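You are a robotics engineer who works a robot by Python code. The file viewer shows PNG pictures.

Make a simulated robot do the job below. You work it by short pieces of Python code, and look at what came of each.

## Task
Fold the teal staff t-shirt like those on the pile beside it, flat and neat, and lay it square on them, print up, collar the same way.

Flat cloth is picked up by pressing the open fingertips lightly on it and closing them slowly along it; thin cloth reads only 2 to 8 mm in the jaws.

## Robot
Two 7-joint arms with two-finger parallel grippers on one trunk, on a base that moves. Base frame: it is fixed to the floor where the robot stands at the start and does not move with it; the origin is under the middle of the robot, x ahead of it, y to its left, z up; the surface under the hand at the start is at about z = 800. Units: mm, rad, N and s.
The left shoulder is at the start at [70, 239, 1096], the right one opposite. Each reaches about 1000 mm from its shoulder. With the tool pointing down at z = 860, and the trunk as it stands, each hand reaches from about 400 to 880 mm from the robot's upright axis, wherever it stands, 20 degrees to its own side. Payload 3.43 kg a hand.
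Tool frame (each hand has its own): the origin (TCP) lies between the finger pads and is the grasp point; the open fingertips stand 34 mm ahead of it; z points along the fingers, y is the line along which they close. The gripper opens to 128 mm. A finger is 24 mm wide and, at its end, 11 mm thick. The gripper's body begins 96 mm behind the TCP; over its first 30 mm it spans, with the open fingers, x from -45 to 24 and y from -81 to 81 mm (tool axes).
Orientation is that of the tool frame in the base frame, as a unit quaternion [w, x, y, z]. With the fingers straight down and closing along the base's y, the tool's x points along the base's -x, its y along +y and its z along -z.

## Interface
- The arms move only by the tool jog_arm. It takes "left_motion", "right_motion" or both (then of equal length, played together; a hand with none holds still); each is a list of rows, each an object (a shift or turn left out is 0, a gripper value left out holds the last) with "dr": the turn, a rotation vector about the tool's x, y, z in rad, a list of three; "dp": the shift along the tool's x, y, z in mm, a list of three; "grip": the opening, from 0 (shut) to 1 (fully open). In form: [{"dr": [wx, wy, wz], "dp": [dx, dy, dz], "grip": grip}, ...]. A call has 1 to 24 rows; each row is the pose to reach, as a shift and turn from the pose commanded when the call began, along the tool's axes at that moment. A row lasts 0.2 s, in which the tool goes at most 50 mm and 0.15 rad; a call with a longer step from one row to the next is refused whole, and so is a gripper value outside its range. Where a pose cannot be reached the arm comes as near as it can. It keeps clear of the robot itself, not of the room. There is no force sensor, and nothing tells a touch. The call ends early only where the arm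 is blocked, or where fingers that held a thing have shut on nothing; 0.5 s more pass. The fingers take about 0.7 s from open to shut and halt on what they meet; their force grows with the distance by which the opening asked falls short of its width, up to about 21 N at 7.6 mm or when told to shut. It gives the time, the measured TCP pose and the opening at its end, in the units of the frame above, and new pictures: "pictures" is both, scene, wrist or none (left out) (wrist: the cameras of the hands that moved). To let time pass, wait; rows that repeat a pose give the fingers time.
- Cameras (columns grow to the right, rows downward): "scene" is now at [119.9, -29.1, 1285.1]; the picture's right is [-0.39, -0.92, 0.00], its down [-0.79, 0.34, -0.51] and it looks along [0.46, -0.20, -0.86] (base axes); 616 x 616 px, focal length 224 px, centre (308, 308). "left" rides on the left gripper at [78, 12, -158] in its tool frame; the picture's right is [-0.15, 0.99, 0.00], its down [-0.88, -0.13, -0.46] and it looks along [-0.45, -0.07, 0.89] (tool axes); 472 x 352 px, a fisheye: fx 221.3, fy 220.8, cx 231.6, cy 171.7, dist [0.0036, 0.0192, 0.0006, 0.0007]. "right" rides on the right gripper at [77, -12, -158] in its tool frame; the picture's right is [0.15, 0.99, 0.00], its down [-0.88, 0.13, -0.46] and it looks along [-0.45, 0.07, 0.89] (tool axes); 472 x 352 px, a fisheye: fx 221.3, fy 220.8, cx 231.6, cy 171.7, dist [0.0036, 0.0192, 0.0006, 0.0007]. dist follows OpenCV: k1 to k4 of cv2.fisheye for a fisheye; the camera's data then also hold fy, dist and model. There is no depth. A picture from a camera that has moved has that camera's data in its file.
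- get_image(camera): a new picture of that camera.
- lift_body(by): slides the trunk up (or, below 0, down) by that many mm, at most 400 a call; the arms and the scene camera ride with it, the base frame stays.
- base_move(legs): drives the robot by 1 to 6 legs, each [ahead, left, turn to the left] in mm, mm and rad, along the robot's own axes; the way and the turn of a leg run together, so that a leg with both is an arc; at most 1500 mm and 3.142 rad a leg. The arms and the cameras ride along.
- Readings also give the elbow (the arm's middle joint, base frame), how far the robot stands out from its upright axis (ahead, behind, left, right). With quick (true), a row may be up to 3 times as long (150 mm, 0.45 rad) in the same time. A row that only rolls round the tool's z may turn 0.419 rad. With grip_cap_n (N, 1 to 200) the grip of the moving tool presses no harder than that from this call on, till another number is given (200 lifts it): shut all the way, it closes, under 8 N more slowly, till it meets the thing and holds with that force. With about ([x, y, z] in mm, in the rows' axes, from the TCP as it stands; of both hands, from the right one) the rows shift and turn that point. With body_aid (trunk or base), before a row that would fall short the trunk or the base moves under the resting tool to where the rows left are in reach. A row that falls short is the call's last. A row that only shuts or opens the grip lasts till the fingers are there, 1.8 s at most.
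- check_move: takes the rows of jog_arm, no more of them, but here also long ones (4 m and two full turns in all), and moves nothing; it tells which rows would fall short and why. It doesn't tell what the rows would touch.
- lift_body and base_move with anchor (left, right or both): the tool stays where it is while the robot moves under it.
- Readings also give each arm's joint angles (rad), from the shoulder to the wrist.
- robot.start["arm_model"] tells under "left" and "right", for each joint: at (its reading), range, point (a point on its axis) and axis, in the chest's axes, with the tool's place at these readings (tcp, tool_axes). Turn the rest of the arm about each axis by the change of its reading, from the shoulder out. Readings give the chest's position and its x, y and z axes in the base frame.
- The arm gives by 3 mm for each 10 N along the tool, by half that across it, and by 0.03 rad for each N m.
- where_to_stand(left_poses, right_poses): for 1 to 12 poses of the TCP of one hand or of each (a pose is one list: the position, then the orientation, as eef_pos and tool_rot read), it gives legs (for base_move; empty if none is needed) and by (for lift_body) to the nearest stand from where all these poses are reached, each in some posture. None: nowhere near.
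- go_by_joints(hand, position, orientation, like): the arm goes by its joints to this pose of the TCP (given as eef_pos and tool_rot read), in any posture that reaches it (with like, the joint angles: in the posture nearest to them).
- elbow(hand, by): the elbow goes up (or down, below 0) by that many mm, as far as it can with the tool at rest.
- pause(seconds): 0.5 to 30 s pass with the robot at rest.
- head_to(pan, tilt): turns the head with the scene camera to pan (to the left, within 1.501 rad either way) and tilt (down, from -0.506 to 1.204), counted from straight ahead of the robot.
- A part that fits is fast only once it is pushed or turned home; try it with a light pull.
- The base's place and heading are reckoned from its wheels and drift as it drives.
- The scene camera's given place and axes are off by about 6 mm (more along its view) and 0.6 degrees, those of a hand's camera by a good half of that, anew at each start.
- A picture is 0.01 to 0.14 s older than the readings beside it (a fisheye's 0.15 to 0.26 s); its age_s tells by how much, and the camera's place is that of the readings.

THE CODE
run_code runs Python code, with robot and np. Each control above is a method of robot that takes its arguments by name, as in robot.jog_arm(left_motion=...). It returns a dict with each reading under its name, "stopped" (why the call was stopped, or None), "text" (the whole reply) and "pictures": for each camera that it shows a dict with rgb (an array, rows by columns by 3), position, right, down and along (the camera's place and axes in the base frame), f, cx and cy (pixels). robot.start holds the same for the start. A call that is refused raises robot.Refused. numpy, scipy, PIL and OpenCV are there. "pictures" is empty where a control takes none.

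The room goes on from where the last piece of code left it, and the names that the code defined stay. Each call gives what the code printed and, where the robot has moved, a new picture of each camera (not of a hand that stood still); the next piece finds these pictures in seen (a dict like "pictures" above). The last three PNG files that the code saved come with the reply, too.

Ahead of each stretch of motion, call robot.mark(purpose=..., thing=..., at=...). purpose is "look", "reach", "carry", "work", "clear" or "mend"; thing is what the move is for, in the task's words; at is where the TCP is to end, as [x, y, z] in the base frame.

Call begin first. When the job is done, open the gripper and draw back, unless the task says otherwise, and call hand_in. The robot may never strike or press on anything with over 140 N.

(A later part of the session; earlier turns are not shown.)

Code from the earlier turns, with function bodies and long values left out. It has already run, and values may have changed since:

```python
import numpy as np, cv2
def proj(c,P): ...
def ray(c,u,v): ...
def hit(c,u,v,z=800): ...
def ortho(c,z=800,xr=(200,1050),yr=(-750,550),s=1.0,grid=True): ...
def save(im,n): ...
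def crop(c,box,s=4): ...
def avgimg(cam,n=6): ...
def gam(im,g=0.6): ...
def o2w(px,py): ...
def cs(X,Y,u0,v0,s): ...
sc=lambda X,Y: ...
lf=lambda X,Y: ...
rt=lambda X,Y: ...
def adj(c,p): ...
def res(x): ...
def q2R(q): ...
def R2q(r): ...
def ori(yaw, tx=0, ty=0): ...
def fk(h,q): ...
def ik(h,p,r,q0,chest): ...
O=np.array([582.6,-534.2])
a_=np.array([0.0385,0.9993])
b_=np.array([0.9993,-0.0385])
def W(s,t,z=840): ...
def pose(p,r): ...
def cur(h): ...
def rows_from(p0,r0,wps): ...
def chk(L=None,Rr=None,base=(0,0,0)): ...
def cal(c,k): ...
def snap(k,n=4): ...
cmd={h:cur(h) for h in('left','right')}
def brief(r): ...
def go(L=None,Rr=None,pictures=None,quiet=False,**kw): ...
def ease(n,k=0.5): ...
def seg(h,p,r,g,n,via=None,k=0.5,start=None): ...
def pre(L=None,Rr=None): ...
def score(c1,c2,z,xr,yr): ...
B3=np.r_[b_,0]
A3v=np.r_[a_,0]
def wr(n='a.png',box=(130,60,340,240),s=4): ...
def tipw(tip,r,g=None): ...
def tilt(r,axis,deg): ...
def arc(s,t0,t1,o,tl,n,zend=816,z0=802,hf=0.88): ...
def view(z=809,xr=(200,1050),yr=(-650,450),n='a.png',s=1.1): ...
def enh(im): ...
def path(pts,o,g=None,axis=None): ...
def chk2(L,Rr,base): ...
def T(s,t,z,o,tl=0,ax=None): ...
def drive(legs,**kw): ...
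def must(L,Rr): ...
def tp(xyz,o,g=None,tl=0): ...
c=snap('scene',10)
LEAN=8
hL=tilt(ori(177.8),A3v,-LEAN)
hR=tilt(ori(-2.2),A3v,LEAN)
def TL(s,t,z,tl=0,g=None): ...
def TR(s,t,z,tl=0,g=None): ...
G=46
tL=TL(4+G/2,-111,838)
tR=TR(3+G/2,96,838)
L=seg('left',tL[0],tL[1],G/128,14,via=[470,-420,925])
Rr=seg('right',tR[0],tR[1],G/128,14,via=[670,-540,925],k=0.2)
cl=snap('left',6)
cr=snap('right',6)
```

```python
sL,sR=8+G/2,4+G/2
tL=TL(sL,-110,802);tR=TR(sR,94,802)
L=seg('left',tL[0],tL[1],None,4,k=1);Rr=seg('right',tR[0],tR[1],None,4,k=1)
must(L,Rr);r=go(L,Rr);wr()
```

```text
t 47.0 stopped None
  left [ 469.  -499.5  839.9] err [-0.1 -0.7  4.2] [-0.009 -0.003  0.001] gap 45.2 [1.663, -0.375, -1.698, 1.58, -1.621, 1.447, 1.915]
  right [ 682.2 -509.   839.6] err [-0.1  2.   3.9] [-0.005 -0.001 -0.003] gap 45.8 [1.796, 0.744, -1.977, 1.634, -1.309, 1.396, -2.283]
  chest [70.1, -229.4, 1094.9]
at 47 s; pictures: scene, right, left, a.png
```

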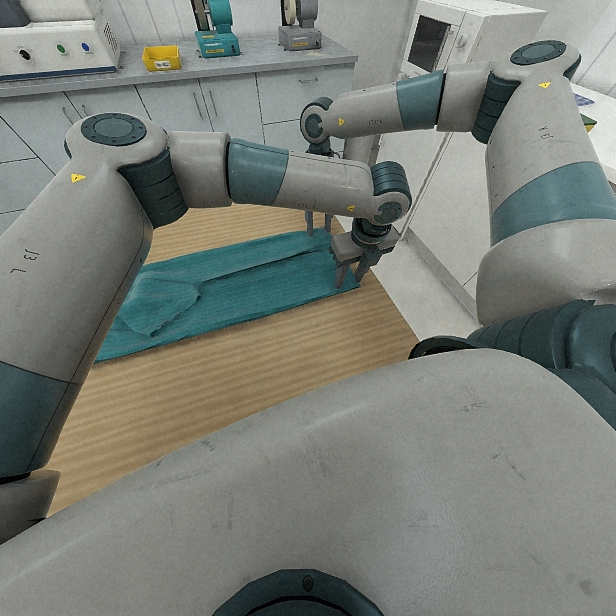

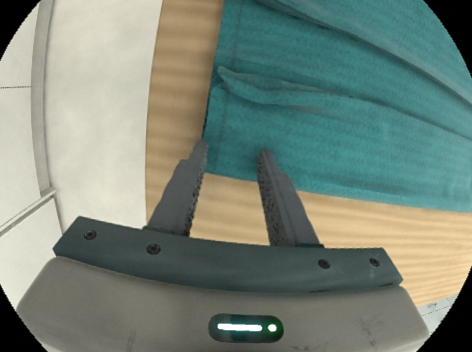

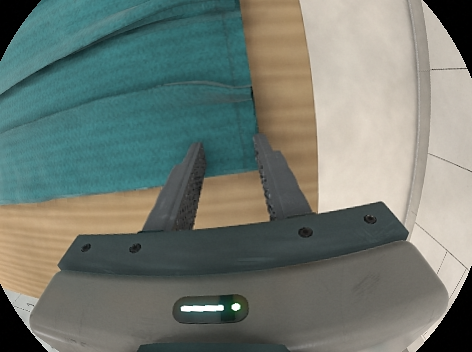

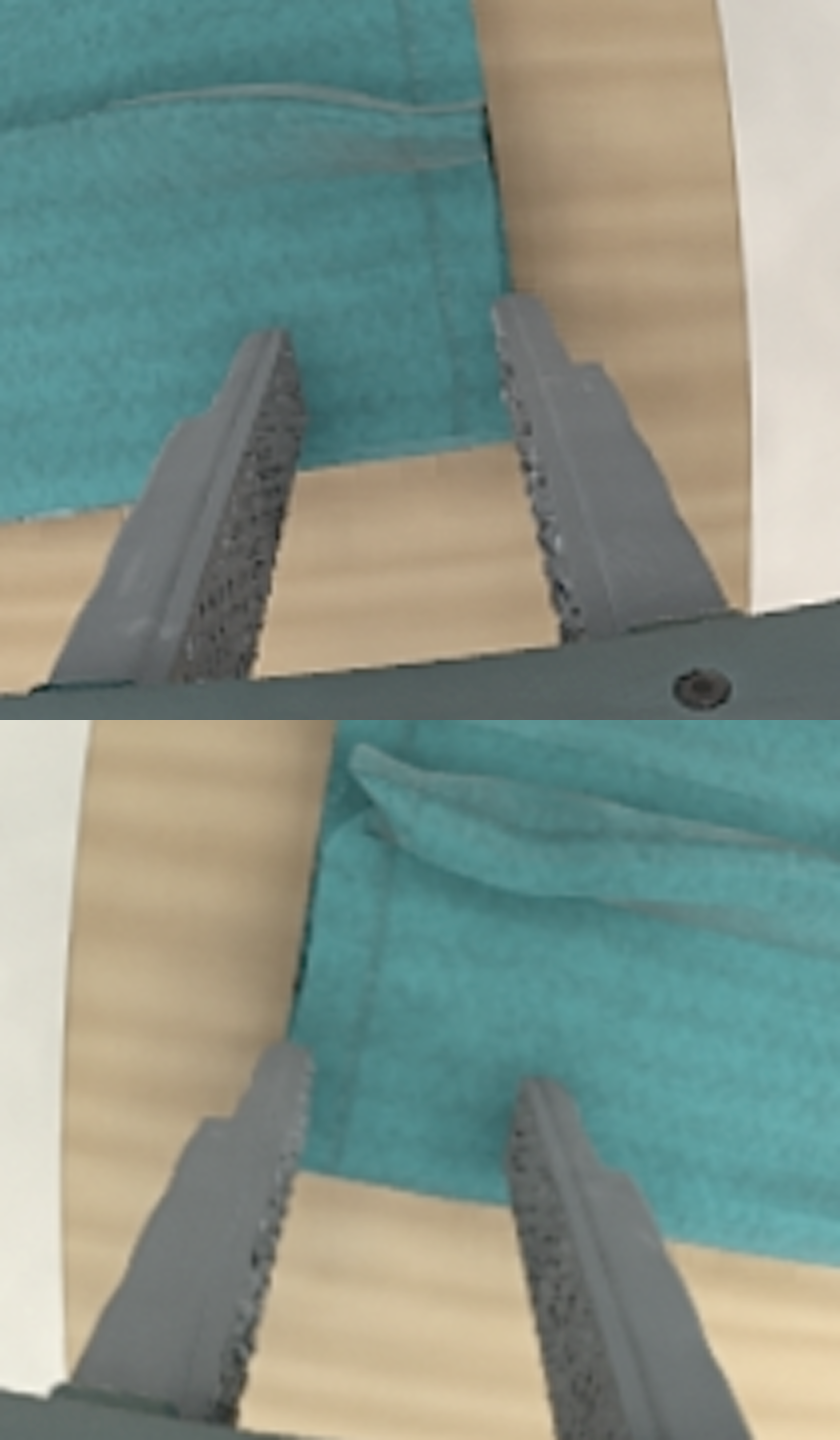

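```python
tL=TL(sL+16,-110,802.5);tR=TR(sR+16,94,802.7)
robot.mark(purpose="work",thing="teal staff t-shirt, pinch hem corners",at=[float(v) for v in tL[0]])
L=seg('left',tL[0],tL[1],0,8,k=0);Rr=seg('right',tR[0],tR[1],0,8,k=0)
r=go(L+[L[-1]],Rr+[Rr[-1]]);wr()
```

```text
t 49.2 stopped None
  left [ 469.2 -484.8  839.4] err [-0.6 -2.   3.2] [-0.01  -0.003  0.003] gap 6.2 [1.667, -0.342, -1.7, 1.632, -1.625, 1.443, 1.932]
  right [ 683.  -494.4  838.5] err [0.1 0.6 2.1] [-0.005 -0.003 -0.003] gap 2.8 [1.791, 0.719, -1.969, 1.637, -1.311, 1.391, -2.255]
  chest [70.4, -229.7, 1094.7]
at 49 s; pictures: scene, right, left, a.png
```

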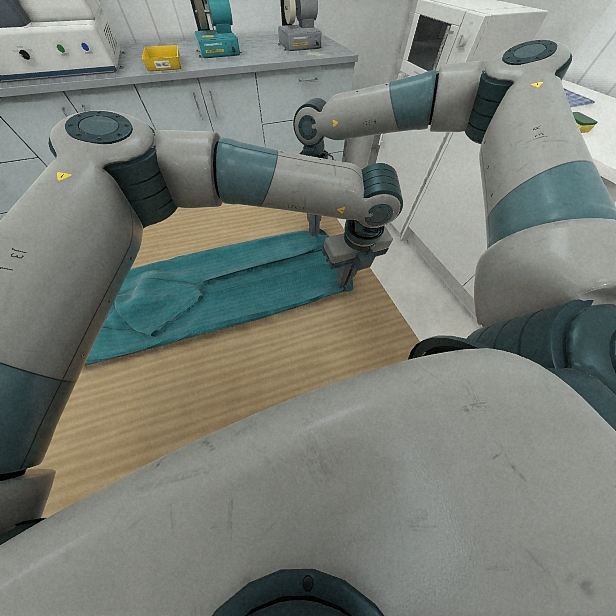

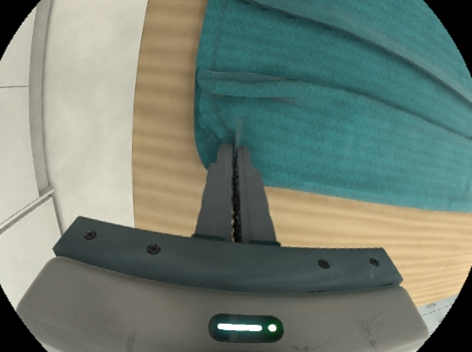

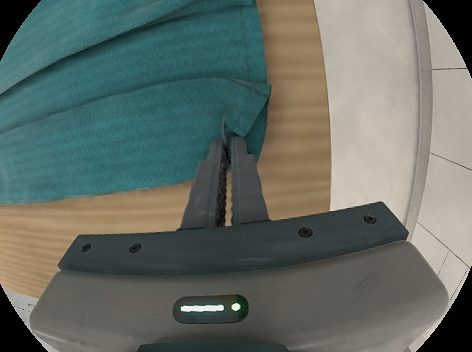

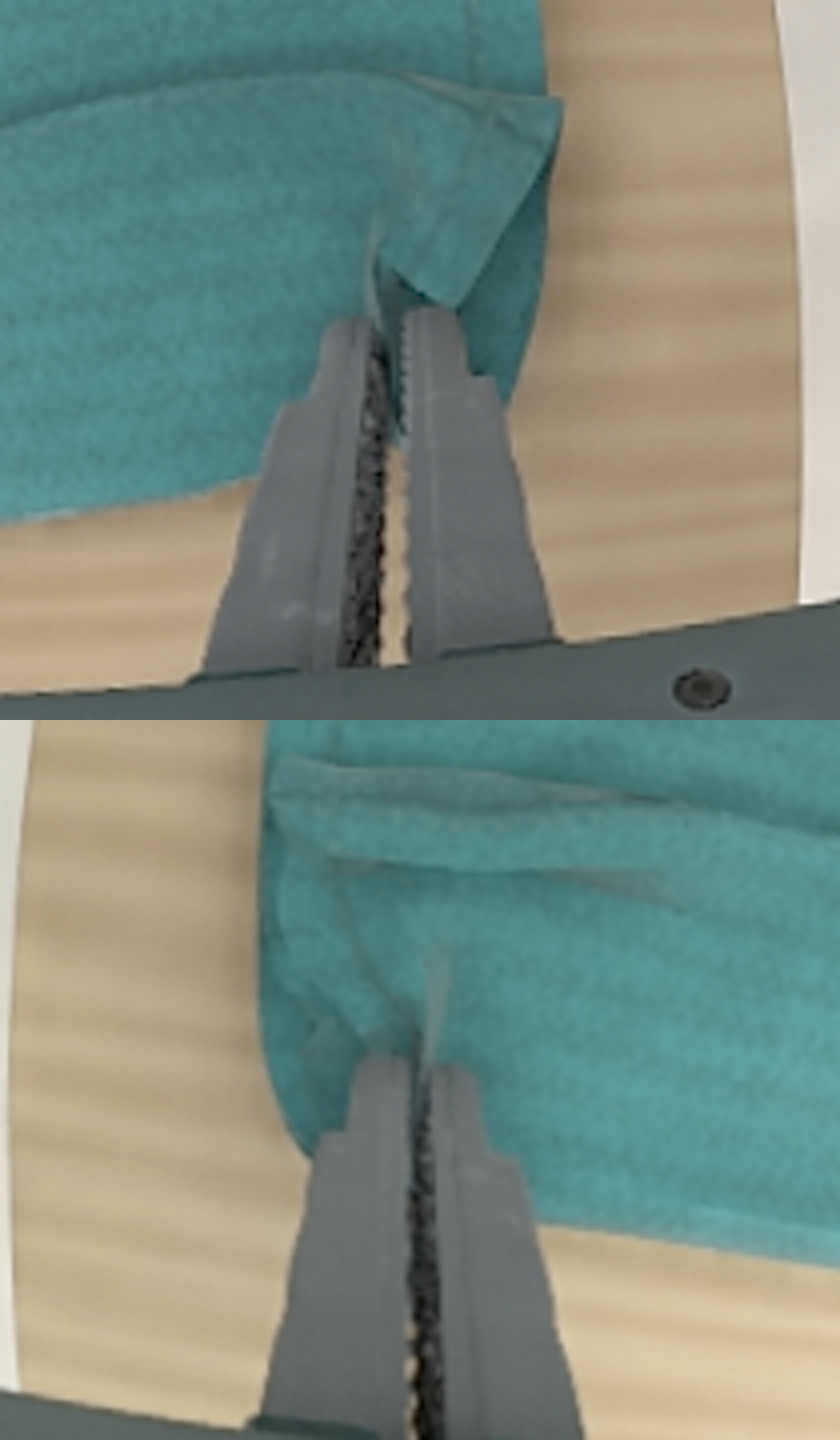

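```python
from scipy.interpolate import CubicSpline
def spl(pts,n,k=0.6):
    pts=np.array(pts,float);d=np.r_[0,np.cumsum(np.linalg.norm(np.diff(pts[:,:3],axis=0),axis=1))];d/=d[-1]
    return CubicSpline(d,pts,bc_type='natural')(ease(n,k))
P=spl([(0,0,803,0),(8,3,850,0),(33,6,905,0),(78,8,965,-3),(128,8,1010,-6),(178,8,1035,-10)],11)
L=[TL(sL+16+p[0],-110-p[1],p[2],p[3]) for p in P];Rr=[TR(sR+16+p[0],94+p[1],p[2],p[3]) for p in P]
must(L,Rr)
robot.mark(purpose="work",thing="teal staff t-shirt, fold hem up to the collar",at=[float(v) for v in L[-1][0]])
r=go(L,Rr)
c=snap('scene');save(gam(crop(c,(60,60,460,400),3),0.8),'a.png')
```

```text
t 55.2 stopped None
  left [ 470.2 -298.1 1068.7] err [1.4 0.7 0.5] [-0.006 -0.002  0.003] gap 5.5 [1.897, 0.185, -1.279, 2.084, -1.311, 1.581, 1.927]
  right [ 698.8 -310.9 1069.2] err [0.8 0.7 1. ] [-0.007  0.002 -0.001] gap 2.5 [2.065, 0.241, -1.859, 1.285, -1.038, 1.78, -2.108]
  chest [71.5, -228.1, 1096.0]
at 55 s; pictures: scene, right, left, a.png
```

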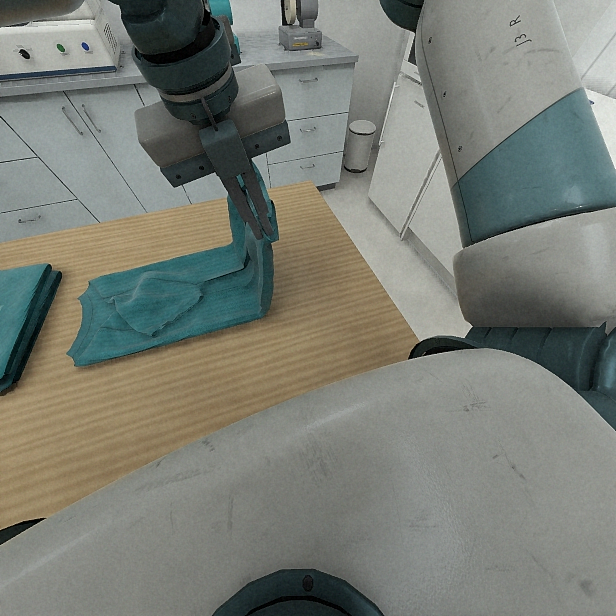

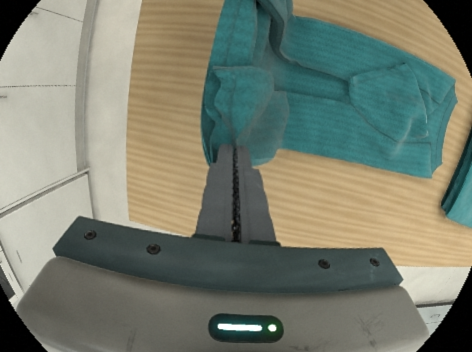

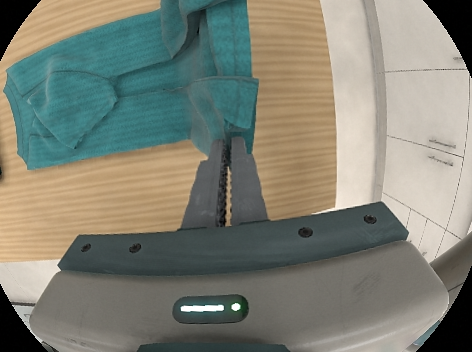

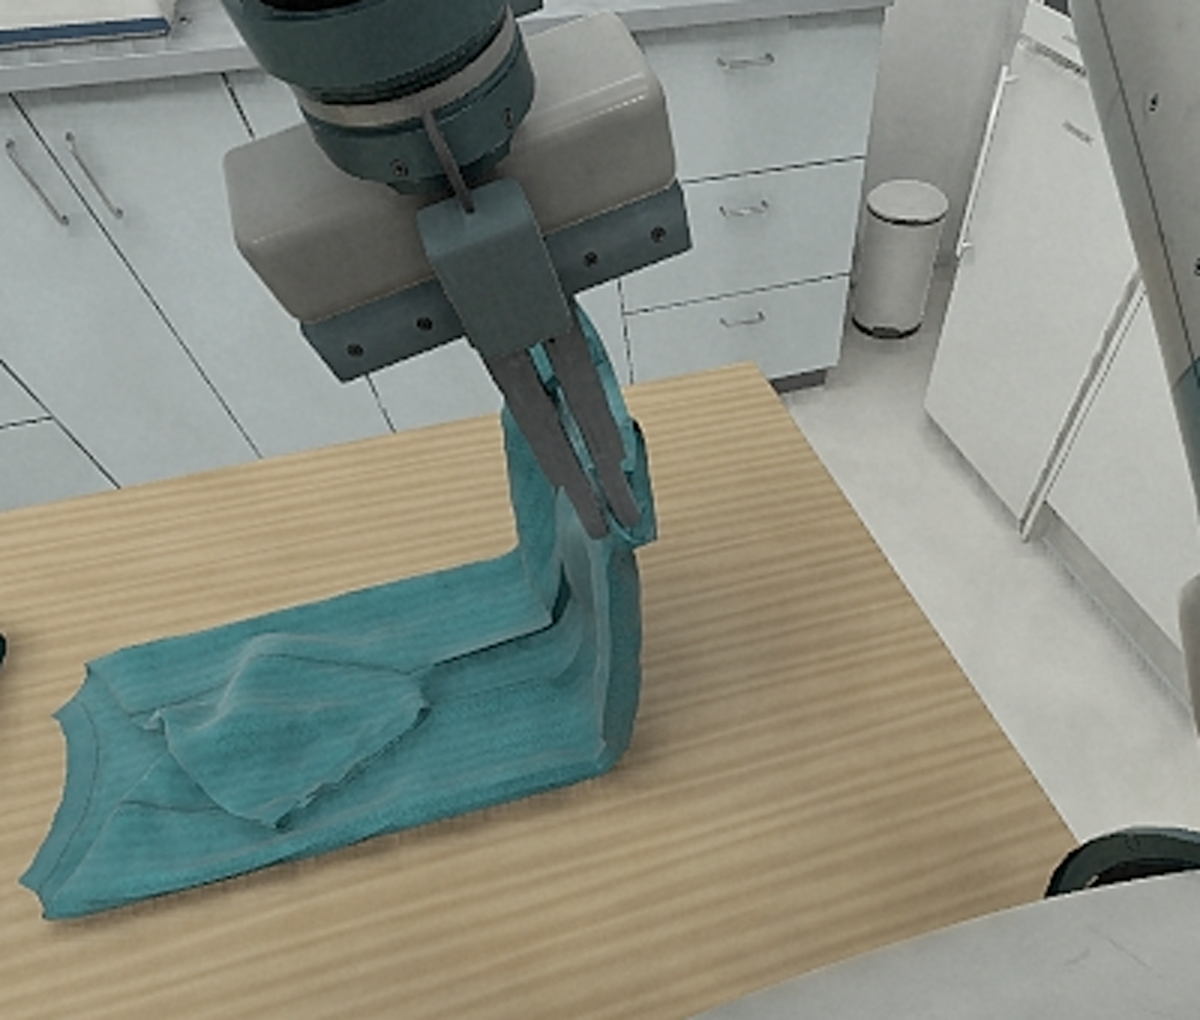

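```python
robot.mark(purpose="work",thing="teal staff t-shirt, fold hem up to the collar",at=[float(v) for v in TL(630,-112,830)[0]])
r=drive([[11,245,0]])
def st_(h):
    p,q=cmd[h];tip=p+34*q.apply([0,0,1]);d=tip[:2]-O;return np.array([d@a_,d@b_,tip[2]])
print(st_('left'),st_('right'))
c=snap('scene');save(gam(crop(c,(60,60,460,400),3),0.8),'a.png')
cl=snap('left',6);cr=snap('right',6)
save(enh(ortho(cl,810,(400,800),(-350,300),2)),'b.png');save(enh(ortho(cr,810,(400,800),(-350,300),2)),'c.png')
```

```text
[77.0, 25.1, 0.008]
t 57.5 stopped None
  left [ 481.7  -51.6 1069. ] err [1.4 0.7 0.5] [-0.006 -0.002  0.003] gap 5.5 [1.899, 0.185, -1.279, 2.082, -1.311, 1.583, 1.925]
  right [ 710.1  -65.7 1069.1] err [0.8 0.7 1. ] [-0.007  0.002 -0.001] gap 2.5 [2.065, 0.241, -1.859, 1.285, -1.04, 1.78, -2.108]
  chest [83.3, 20.2, 1096.0]
[ 471.78 -116.02 1035.3 ] [ 466.43   103.845 1034.911]
at 58 s; pictures: scene, right, left, a.png, b.png, c.png
```

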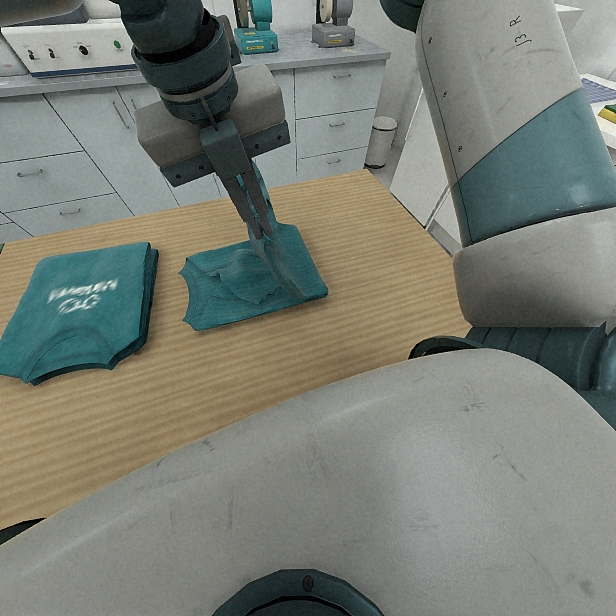

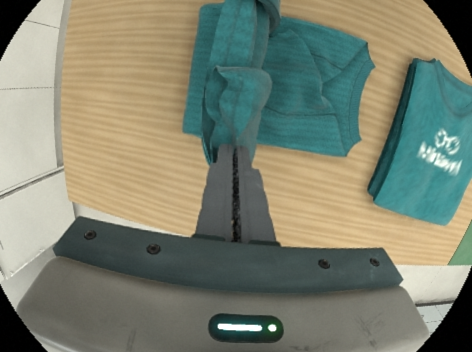

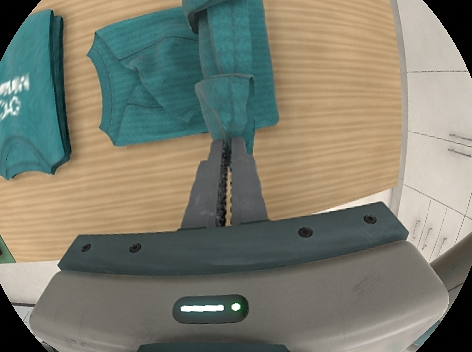

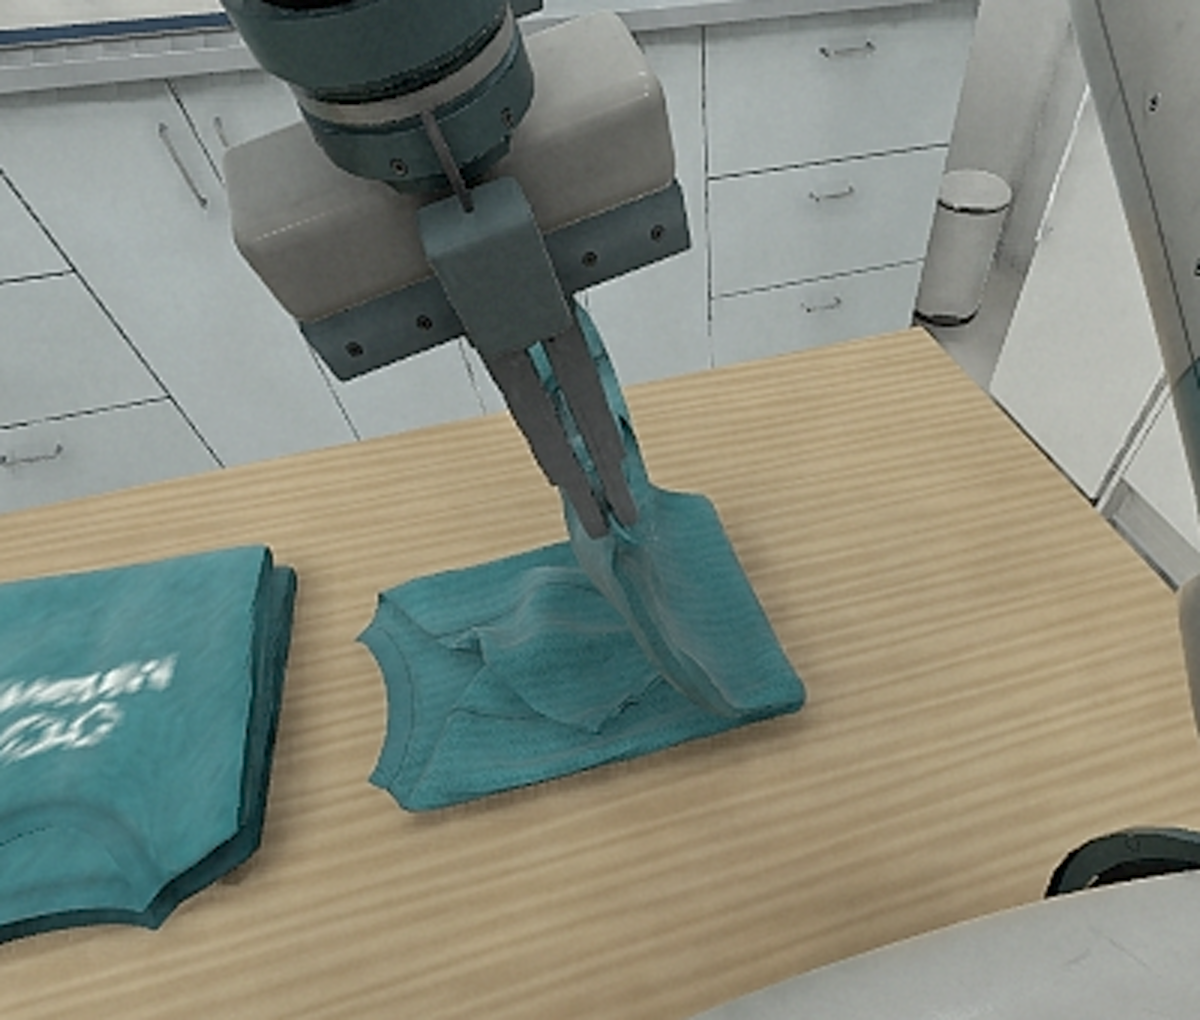

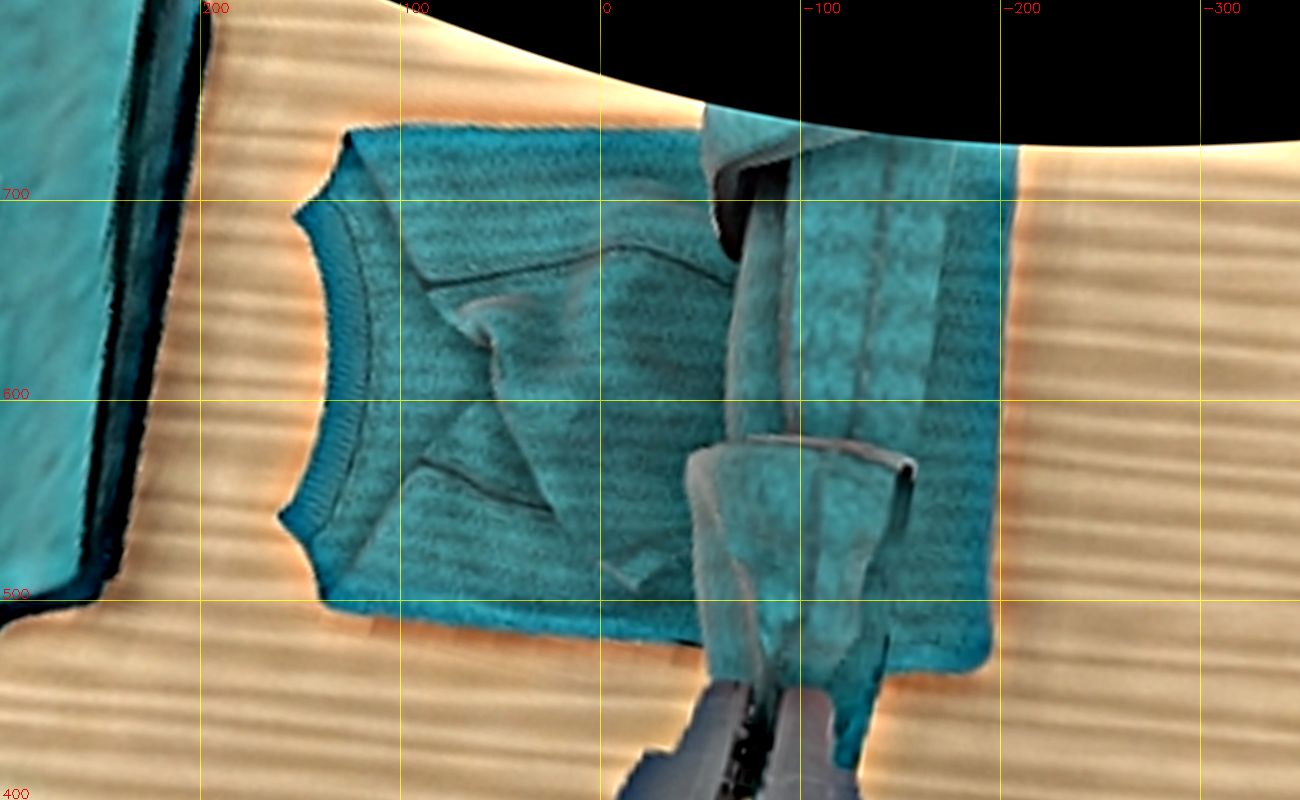

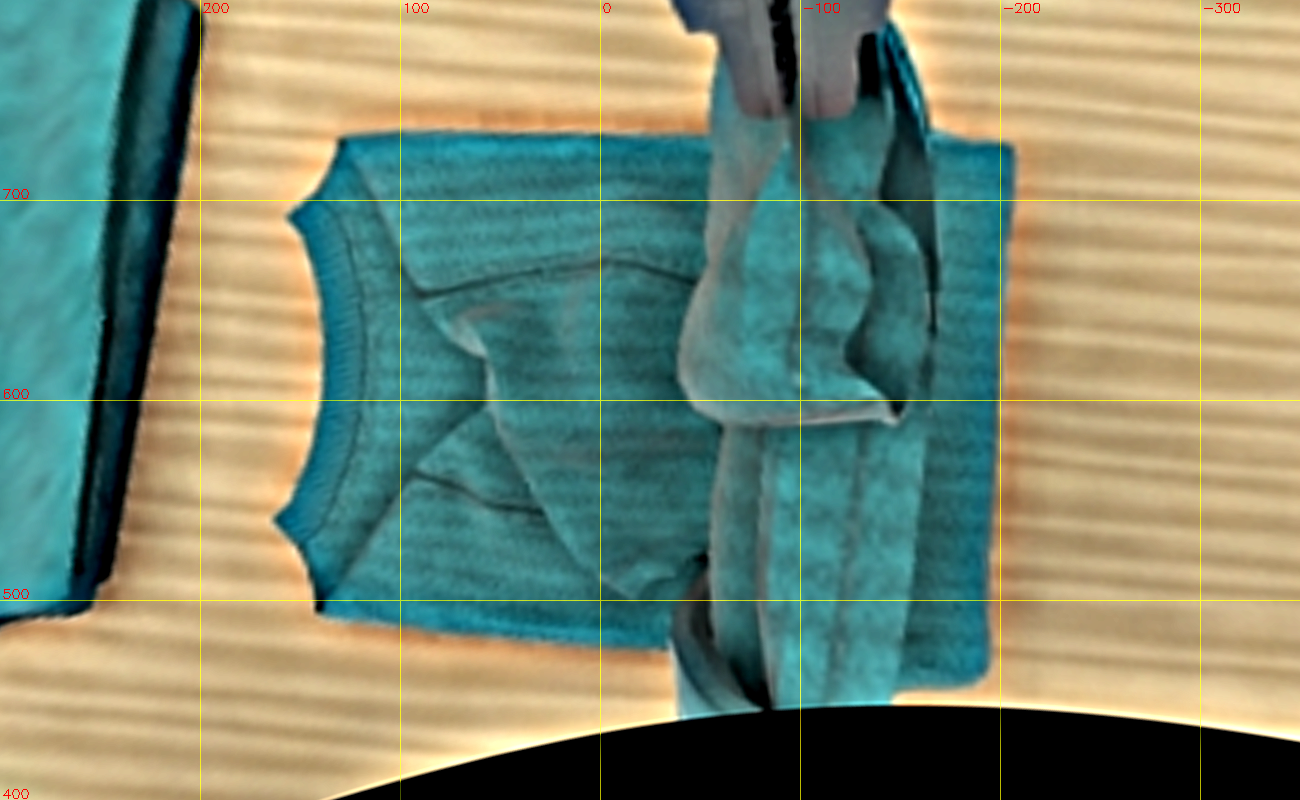

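```python
P=spl([(471,0,1035,-10),(505,3,1027,-13),(542,6,1003,-16),(588,11,953,-20),(620,14,888,-24),(632,14,832,-26)],12,0.8)
n=len(P);u=np.linspace(0,1,n+1)[1:]
L=[TL(p[0],-116+p[1]+4*w,p[2],p[3]) for p,w in zip(P,u)];Rr=[TR(p[0]-5+9*w,104+p[1]-6*w,p[2],p[3]) for p,w in zip(P,u)]
must(L,Rr)
r=go(L,Rr)
c=snap('scene');save(enh(ortho(c,815,(400,800),(-300,300),2)),'a.png')
cl=snap('left',6);cr=snap('right',6)
save(enh(ortho(cl,815,(400,800),(-300,300),2)),'b.png');save(enh(ortho(cr,815,(400,800),(-300,300),2)),'c.png')
```

```text
t 62.2 stopped None
  left [506.5 114.2 861.7] err [ 1.7 -1.9 -0.6] [-0.005  0.001 -0.   ] gap 5.2 [1.332, 0.822, -1.365, 2.461, -1.803, 1.262, 1.62]
  right [725.2 113.3 864.8] err [0.9 1.7 2.5] [-0.011 -0.     0.001] gap 2.5 [1.705, -0.361, -2.047, 0.66, -1.197, 1.806, -2.133]
  chest [83.1, 21.8, 1095.6]
at 62 s; pictures: scene, right, left, a.png, b.png, c.png
```

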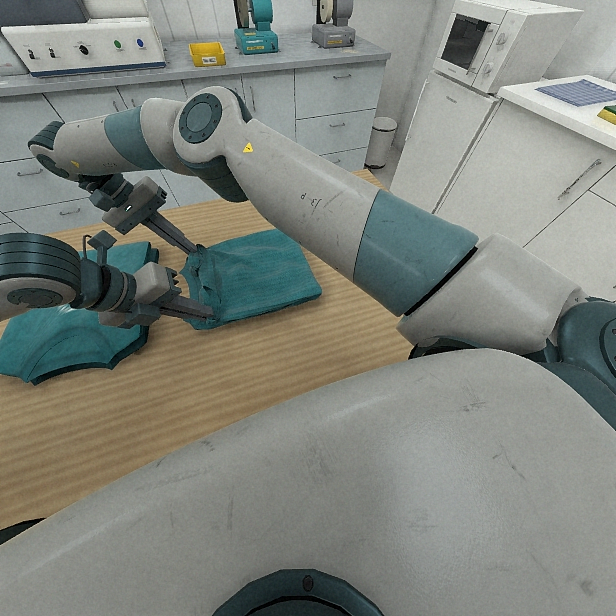

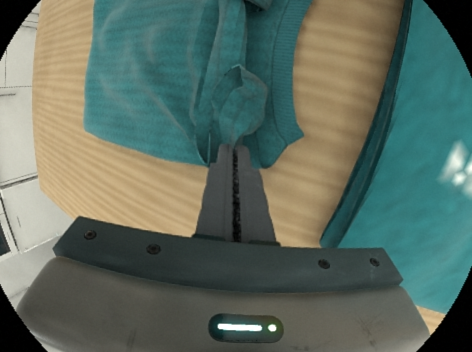

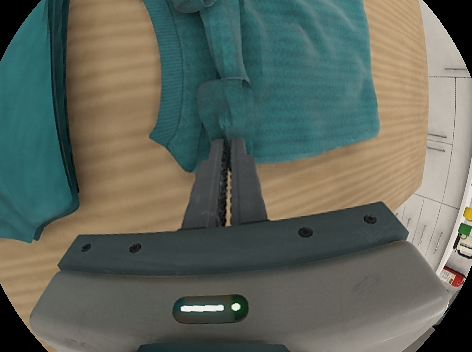

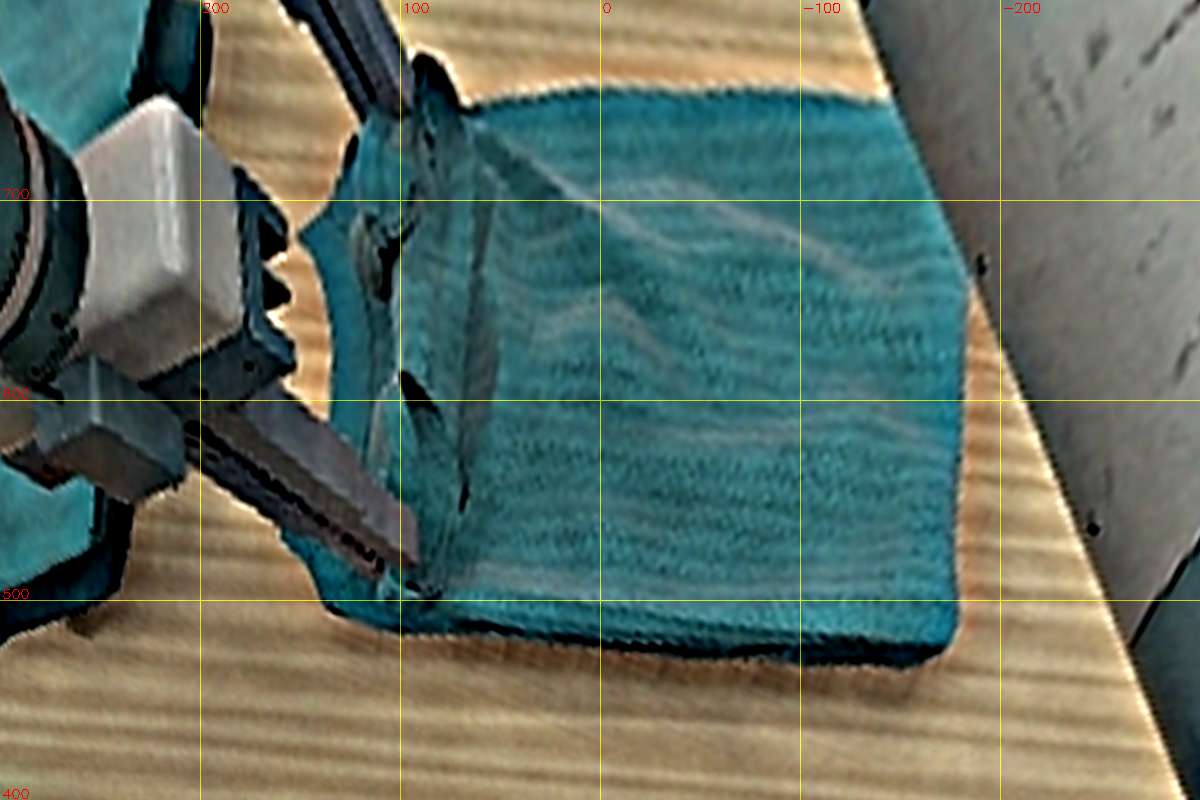

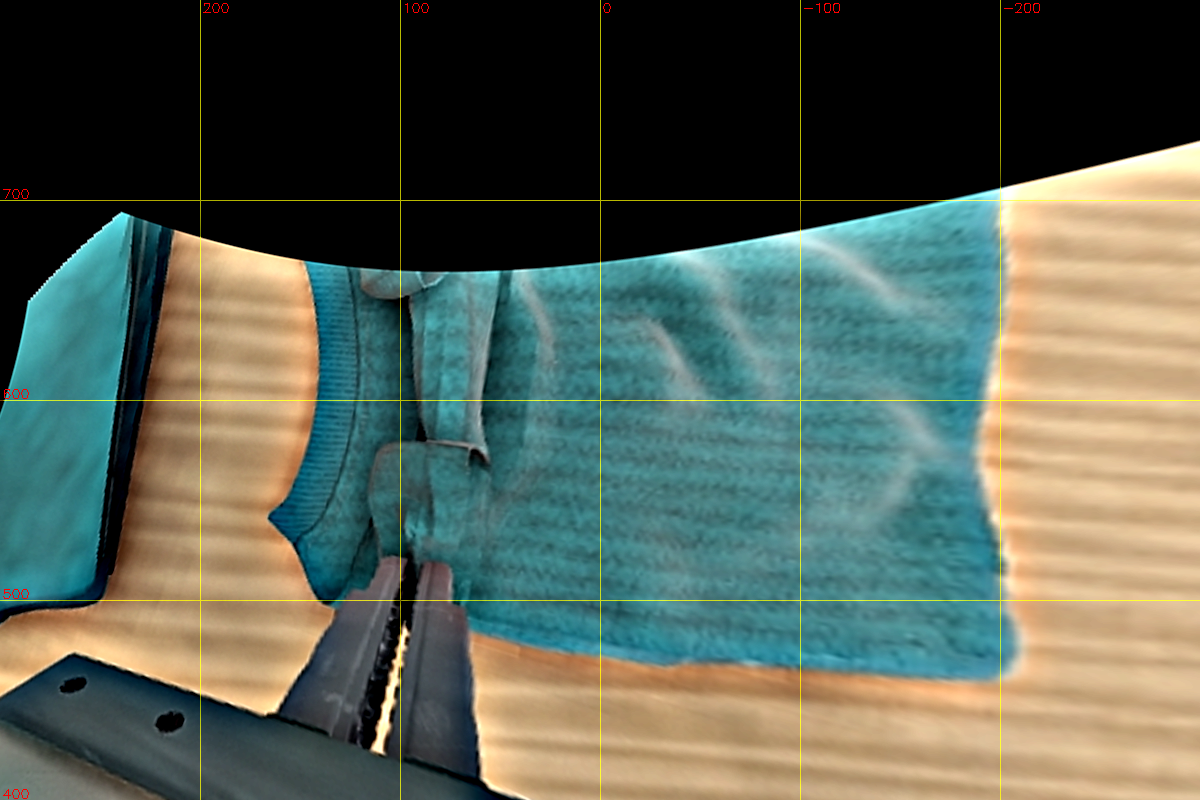

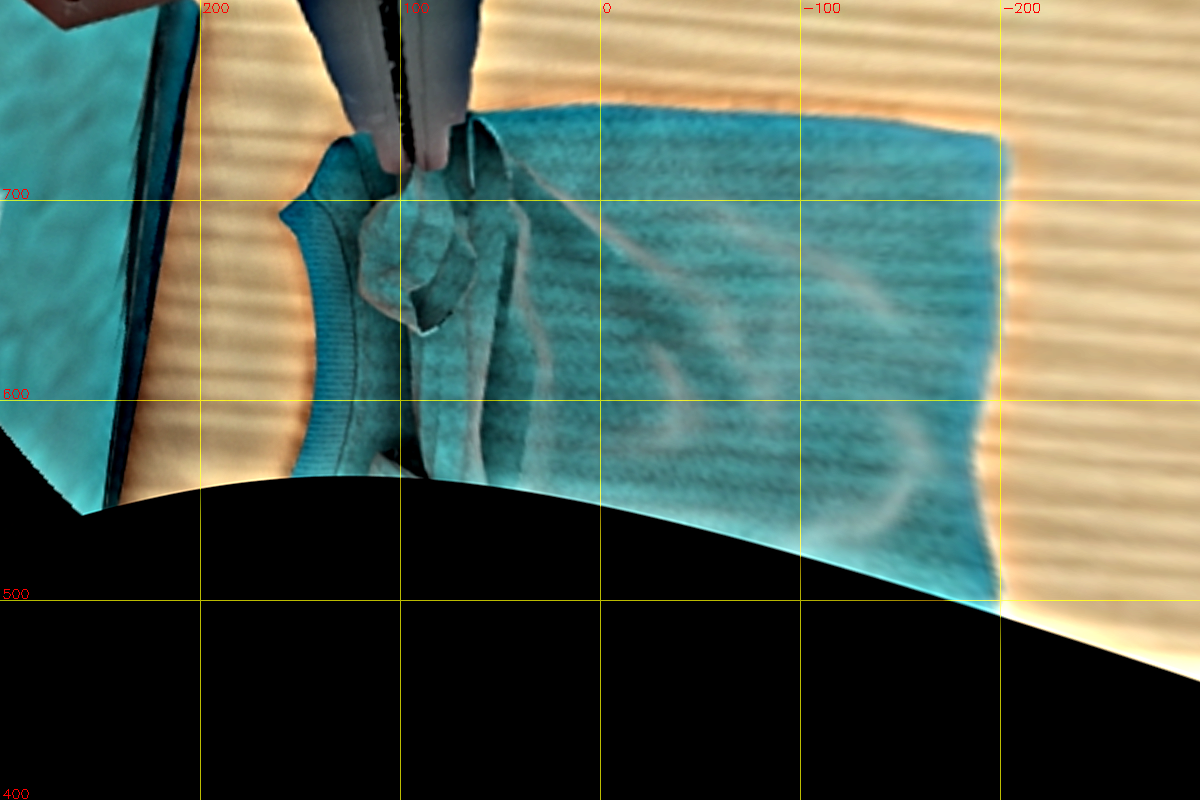

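```python
eL=TL(643,-98,834,-14);eR=TR(647,111,836,-14)
L=seg('left',eL[0],eL[1],56/128,4,k=0);Rr=seg('right',eR[0],eR[1],56/128,4,k=0);must(L,Rr)
robot.mark(purpose="clear",thing="teal staff t-shirt, hem",at=[float(v) for v in eL[0]])
r=go(L,Rr)
c=snap('scene');save(enh(crop(c,(150,200,340,350),6)),'a.png')
cl=snap('left',6);cr=snap('right',6)
save(enh(ortho(cl,825,(440,780),(-50,220),3)),'b.png');save(enh(ortho(cr,825,(440,780),(-50,220),3)),'c.png')
```

```text
t 63.7 stopped None
  left [507.2 119.1 866.2] err [ 2.2 -1.3 -0.5] [-0.007 -0.     0.005] gap 56.2 [1.433, 0.702, -1.412, 2.443, -1.759, 1.468, 1.705]
  right [723.  117.4 870.6] err [-0.5  1.4  1.9] [-0.006  0.003 -0.002] gap 56.5 [1.749, -0.209, -1.95, 0.895, -1.161, 1.639, -2.056]
  chest [83.2, 21.6, 1095.6]
at 64 s; pictures: scene, right, left, a.png, b.png, c.png
```

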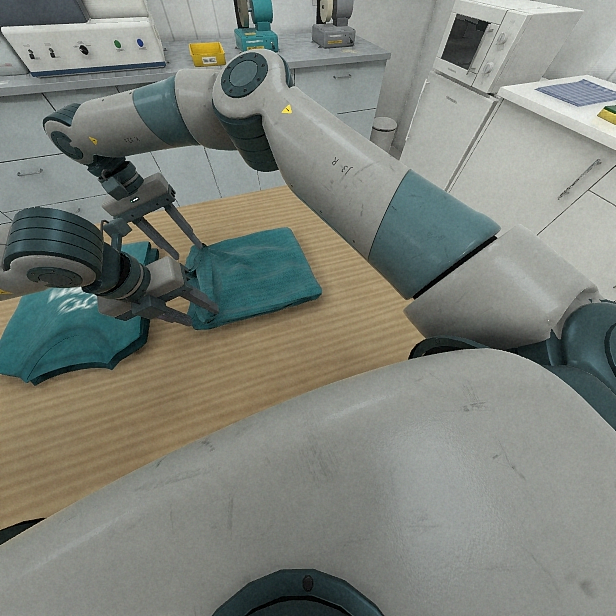

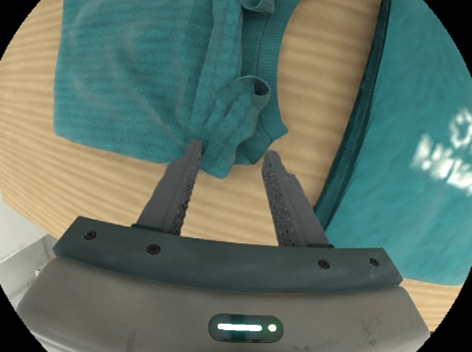

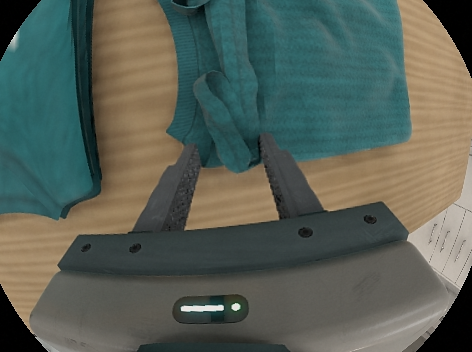

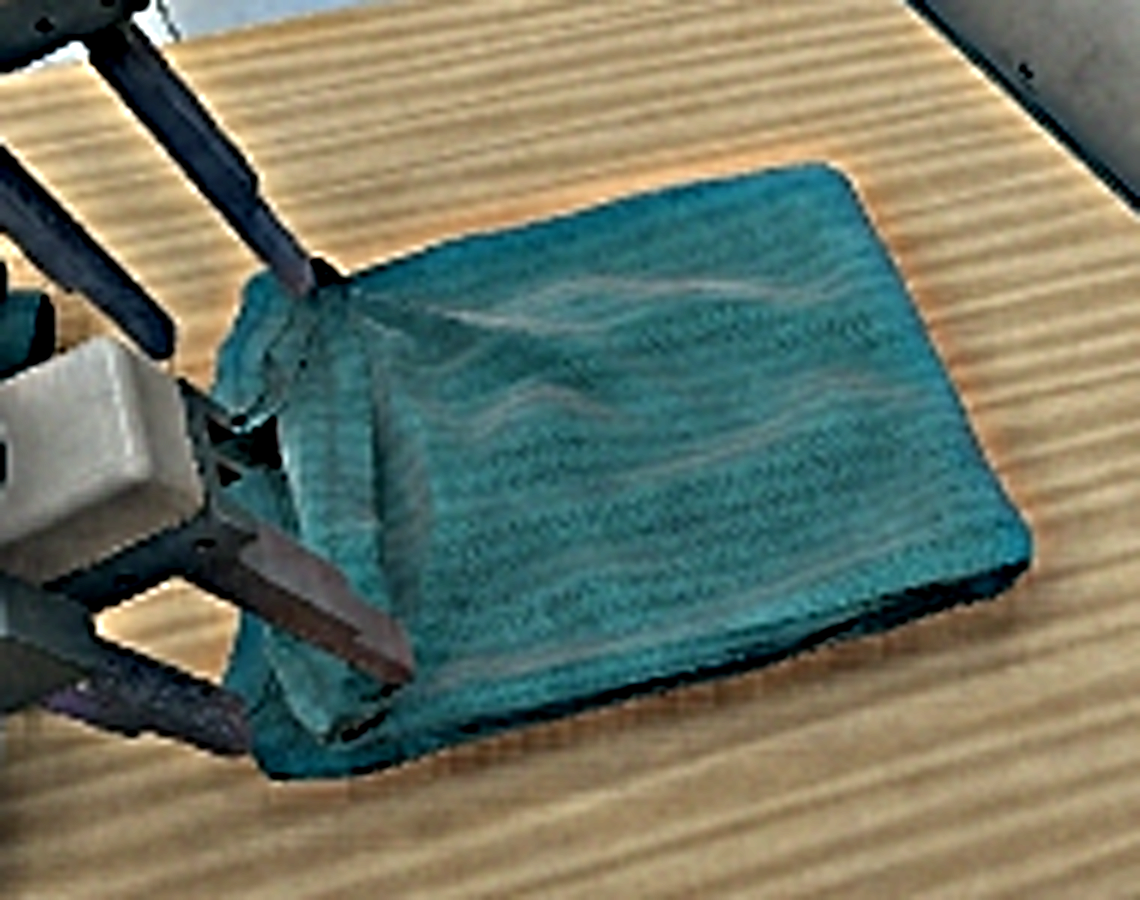

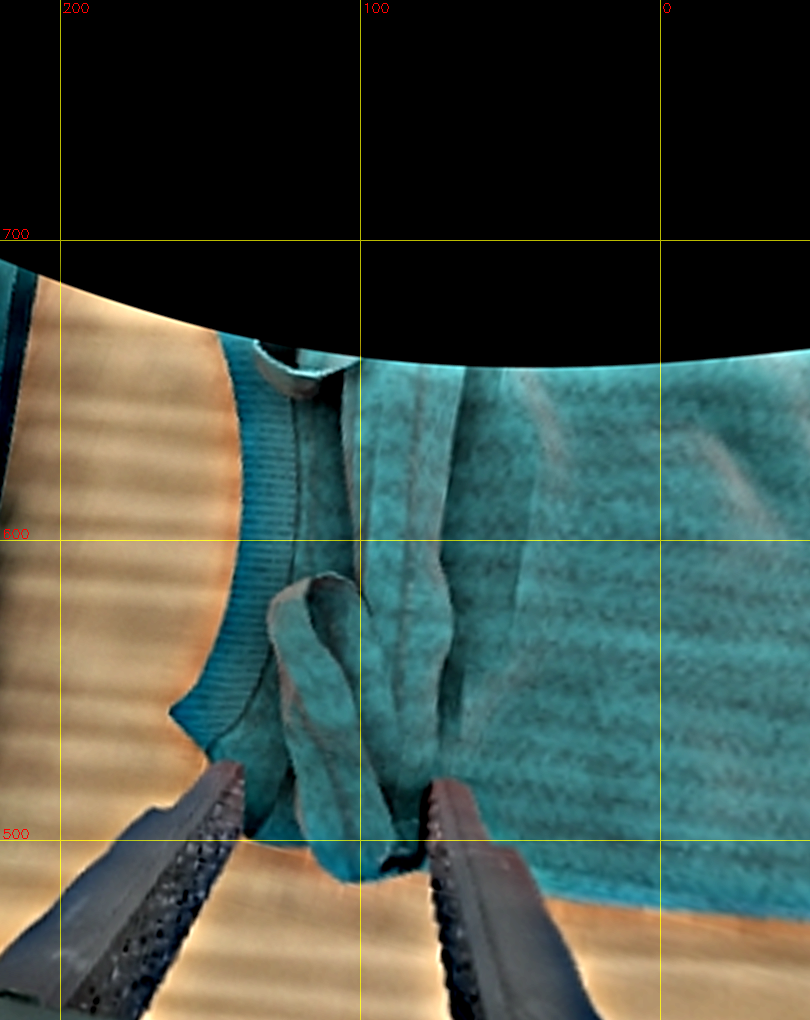

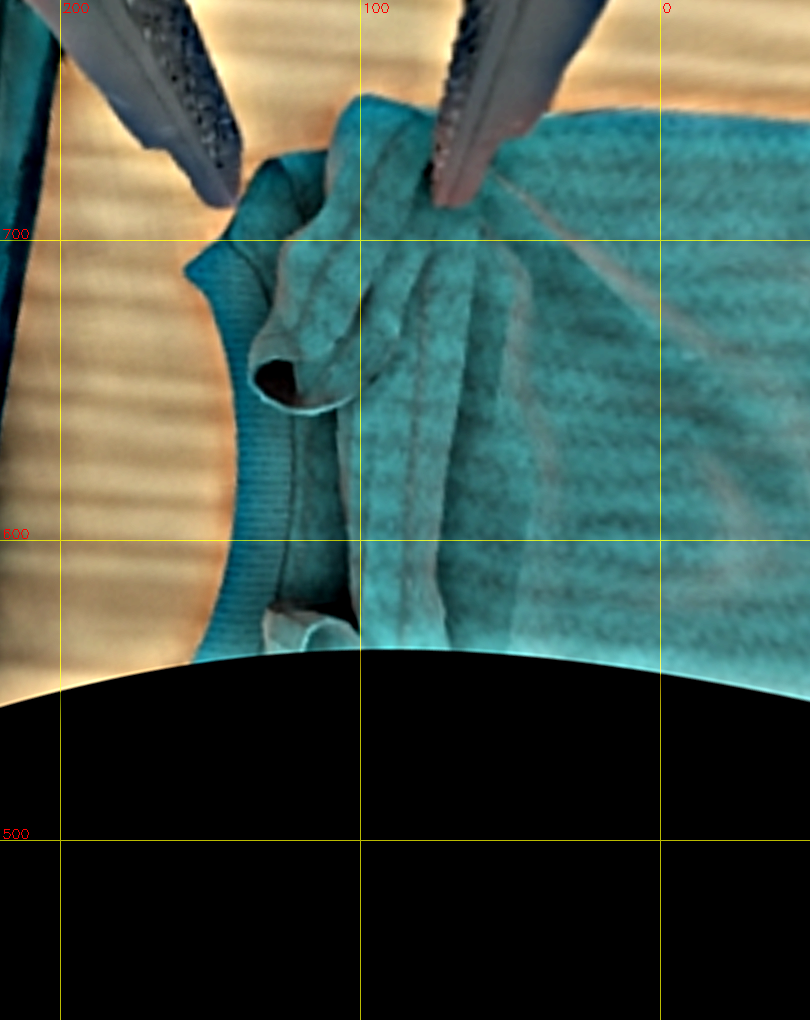

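```python
def tri(rays):
    A=np.zeros((3,3));b=np.zeros(3)
    for p,d in rays:
        M=np.eye(3)-np.outer(d,d);A+=M;b+=M@p
    X=np.linalg.solve(A,b);return X.round(1),[round(float(np.linalg.norm(np.cross(X-p,d))),1) for p,d in rays]
def rw(c,P): p=np.array(c['position']);d=np.array(P,float)-p;return p,d/np.linalg.norm(d)
def rp(c,u,v): return np.array(c['position']),ray(c,u,v)
print(c['position'],cl['position'],cr['position'])
for z in(810,820,830,840):
    print(z,hit(c,*cs(432,520,150,200,6),z).round(),hit(c,*cs(378,470,150,200,6),z).round(),hit(c,*cs(295,480,150,200,6),z).round())
def lo(px,py): return [780-py/3,220-px/3,825]
print('near loop',tri([rw(cl,lo(335,577)),rw(cr,lo(335,620))]))
print('far loop',tri([rw(cl,lo(305,397)),rw(cr,lo(305,412))]))
zs=np.arange(800,850,1.)
for xr,yr in(((585,625),(40,110)),((570,640),(-80,30))):
    s_=[score(cl,cr,z,xr,yr) for z in zs];print(zs[np.argmax(s_)],max(s_))
```

```text
[ 195.531   -9.948 1285.368] [ 561.29   146.328 1030.576] [ 668.889  148.8   1035.122]
810 [598.  56. 810.] [634.  72. 810.] [642. 107. 810.]
820 [589.  55. 820.] [625.  71. 820.] [633. 104. 820.]
830 [581.  53. 830.] [616.  69. 830.] [623. 102. 830.]
840 [572.  52. 840.] [606.  67. 840.] [614. 100. 840.]
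near loop (array([584.5, 113. , 849.6]), [0.1, 0.1])
far loop (array([643.8, 119.6, 834.2]), [0.0, 0.0])
843.0 0.6715322053720736
835.0 0.2560886482329026
at 64 s; pictures: none, as the robot has not moved
```

```python
def TLx(s,t,z,tl=0,g=None,ln=LEAN): return tipw(W(s,t,z),tilt(tilt(ori(177.8),A3v,-ln),B3,tl),None if g is None else g/128)
def TRx(s,t,z,tl=0,g=None,ln=LEAN): return tipw(W(s,t,z),tilt(tilt(ori(-2.2),A3v,ln),B3,tl),None if g is None else g/128)
K=[(634,0,852,-9,52,9),(610,5,860,-4,36,10),(584,11,854,0,18,11),(570,15,838,0,13,12),(573,16,826,0,13,12),(588,16,823,0,13,12),(606,16,823,0,13,12),(624,16,823,0,13,12),(642,16,821,0,13,12),(659,16,818,0,13,12),(675,16,816,0,13,12),(689,16,817,0,13,12),(700,14,830,0,13,11),(702,10,860,0,13,10),(690,6,895,0,13,9),(665,3,920,0,13,8)]
L=[TLx(s,-98+d,z,tl,g,ln) for s,d,z,tl,g,ln in K];Rr=[TRx(s+2,111-d,z,tl,g,ln) for s,d,z,tl,g,ln in K]
must(L,Rr)
robot.mark(purpose="work",thing="teal staff t-shirt, smooth the hem flat",at=[float(v) for v in L[-1][0]])
r=go(L,Rr)
c=snap('scene');save(enh(crop(c,(150,200,340,350),6)),'a.png')
cl=snap('left',6);cr=snap('right',6)
save(enh(ortho(cl,820,(420,780),(-230,230),2.5)),'b.png');save(enh(ortho(cr,820,(420,780),(-230,230),2.5)),'c.png')
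```

```text
t 67.6 stopped None
  left [510.6 133.6 953.3] err [ 2.1 -0.6 -0.4] [-0.008 -0.005  0.003] gap 13.2 [1.71, 0.581, -1.41, 2.363, -1.457, 1.67, 1.745]
  right [720.9 128.7 956.3] err [-0.   0.7  2.6] [-0.009 -0.001 -0.001] gap 13.5 [1.854, -0.073, -1.813, 1.042, -1.07, 1.546, -2.044]
  chest [83.4, 21.3, 1096.0]
at 68 s; pictures: scene, right, left, a.png, b.png, c.png
```

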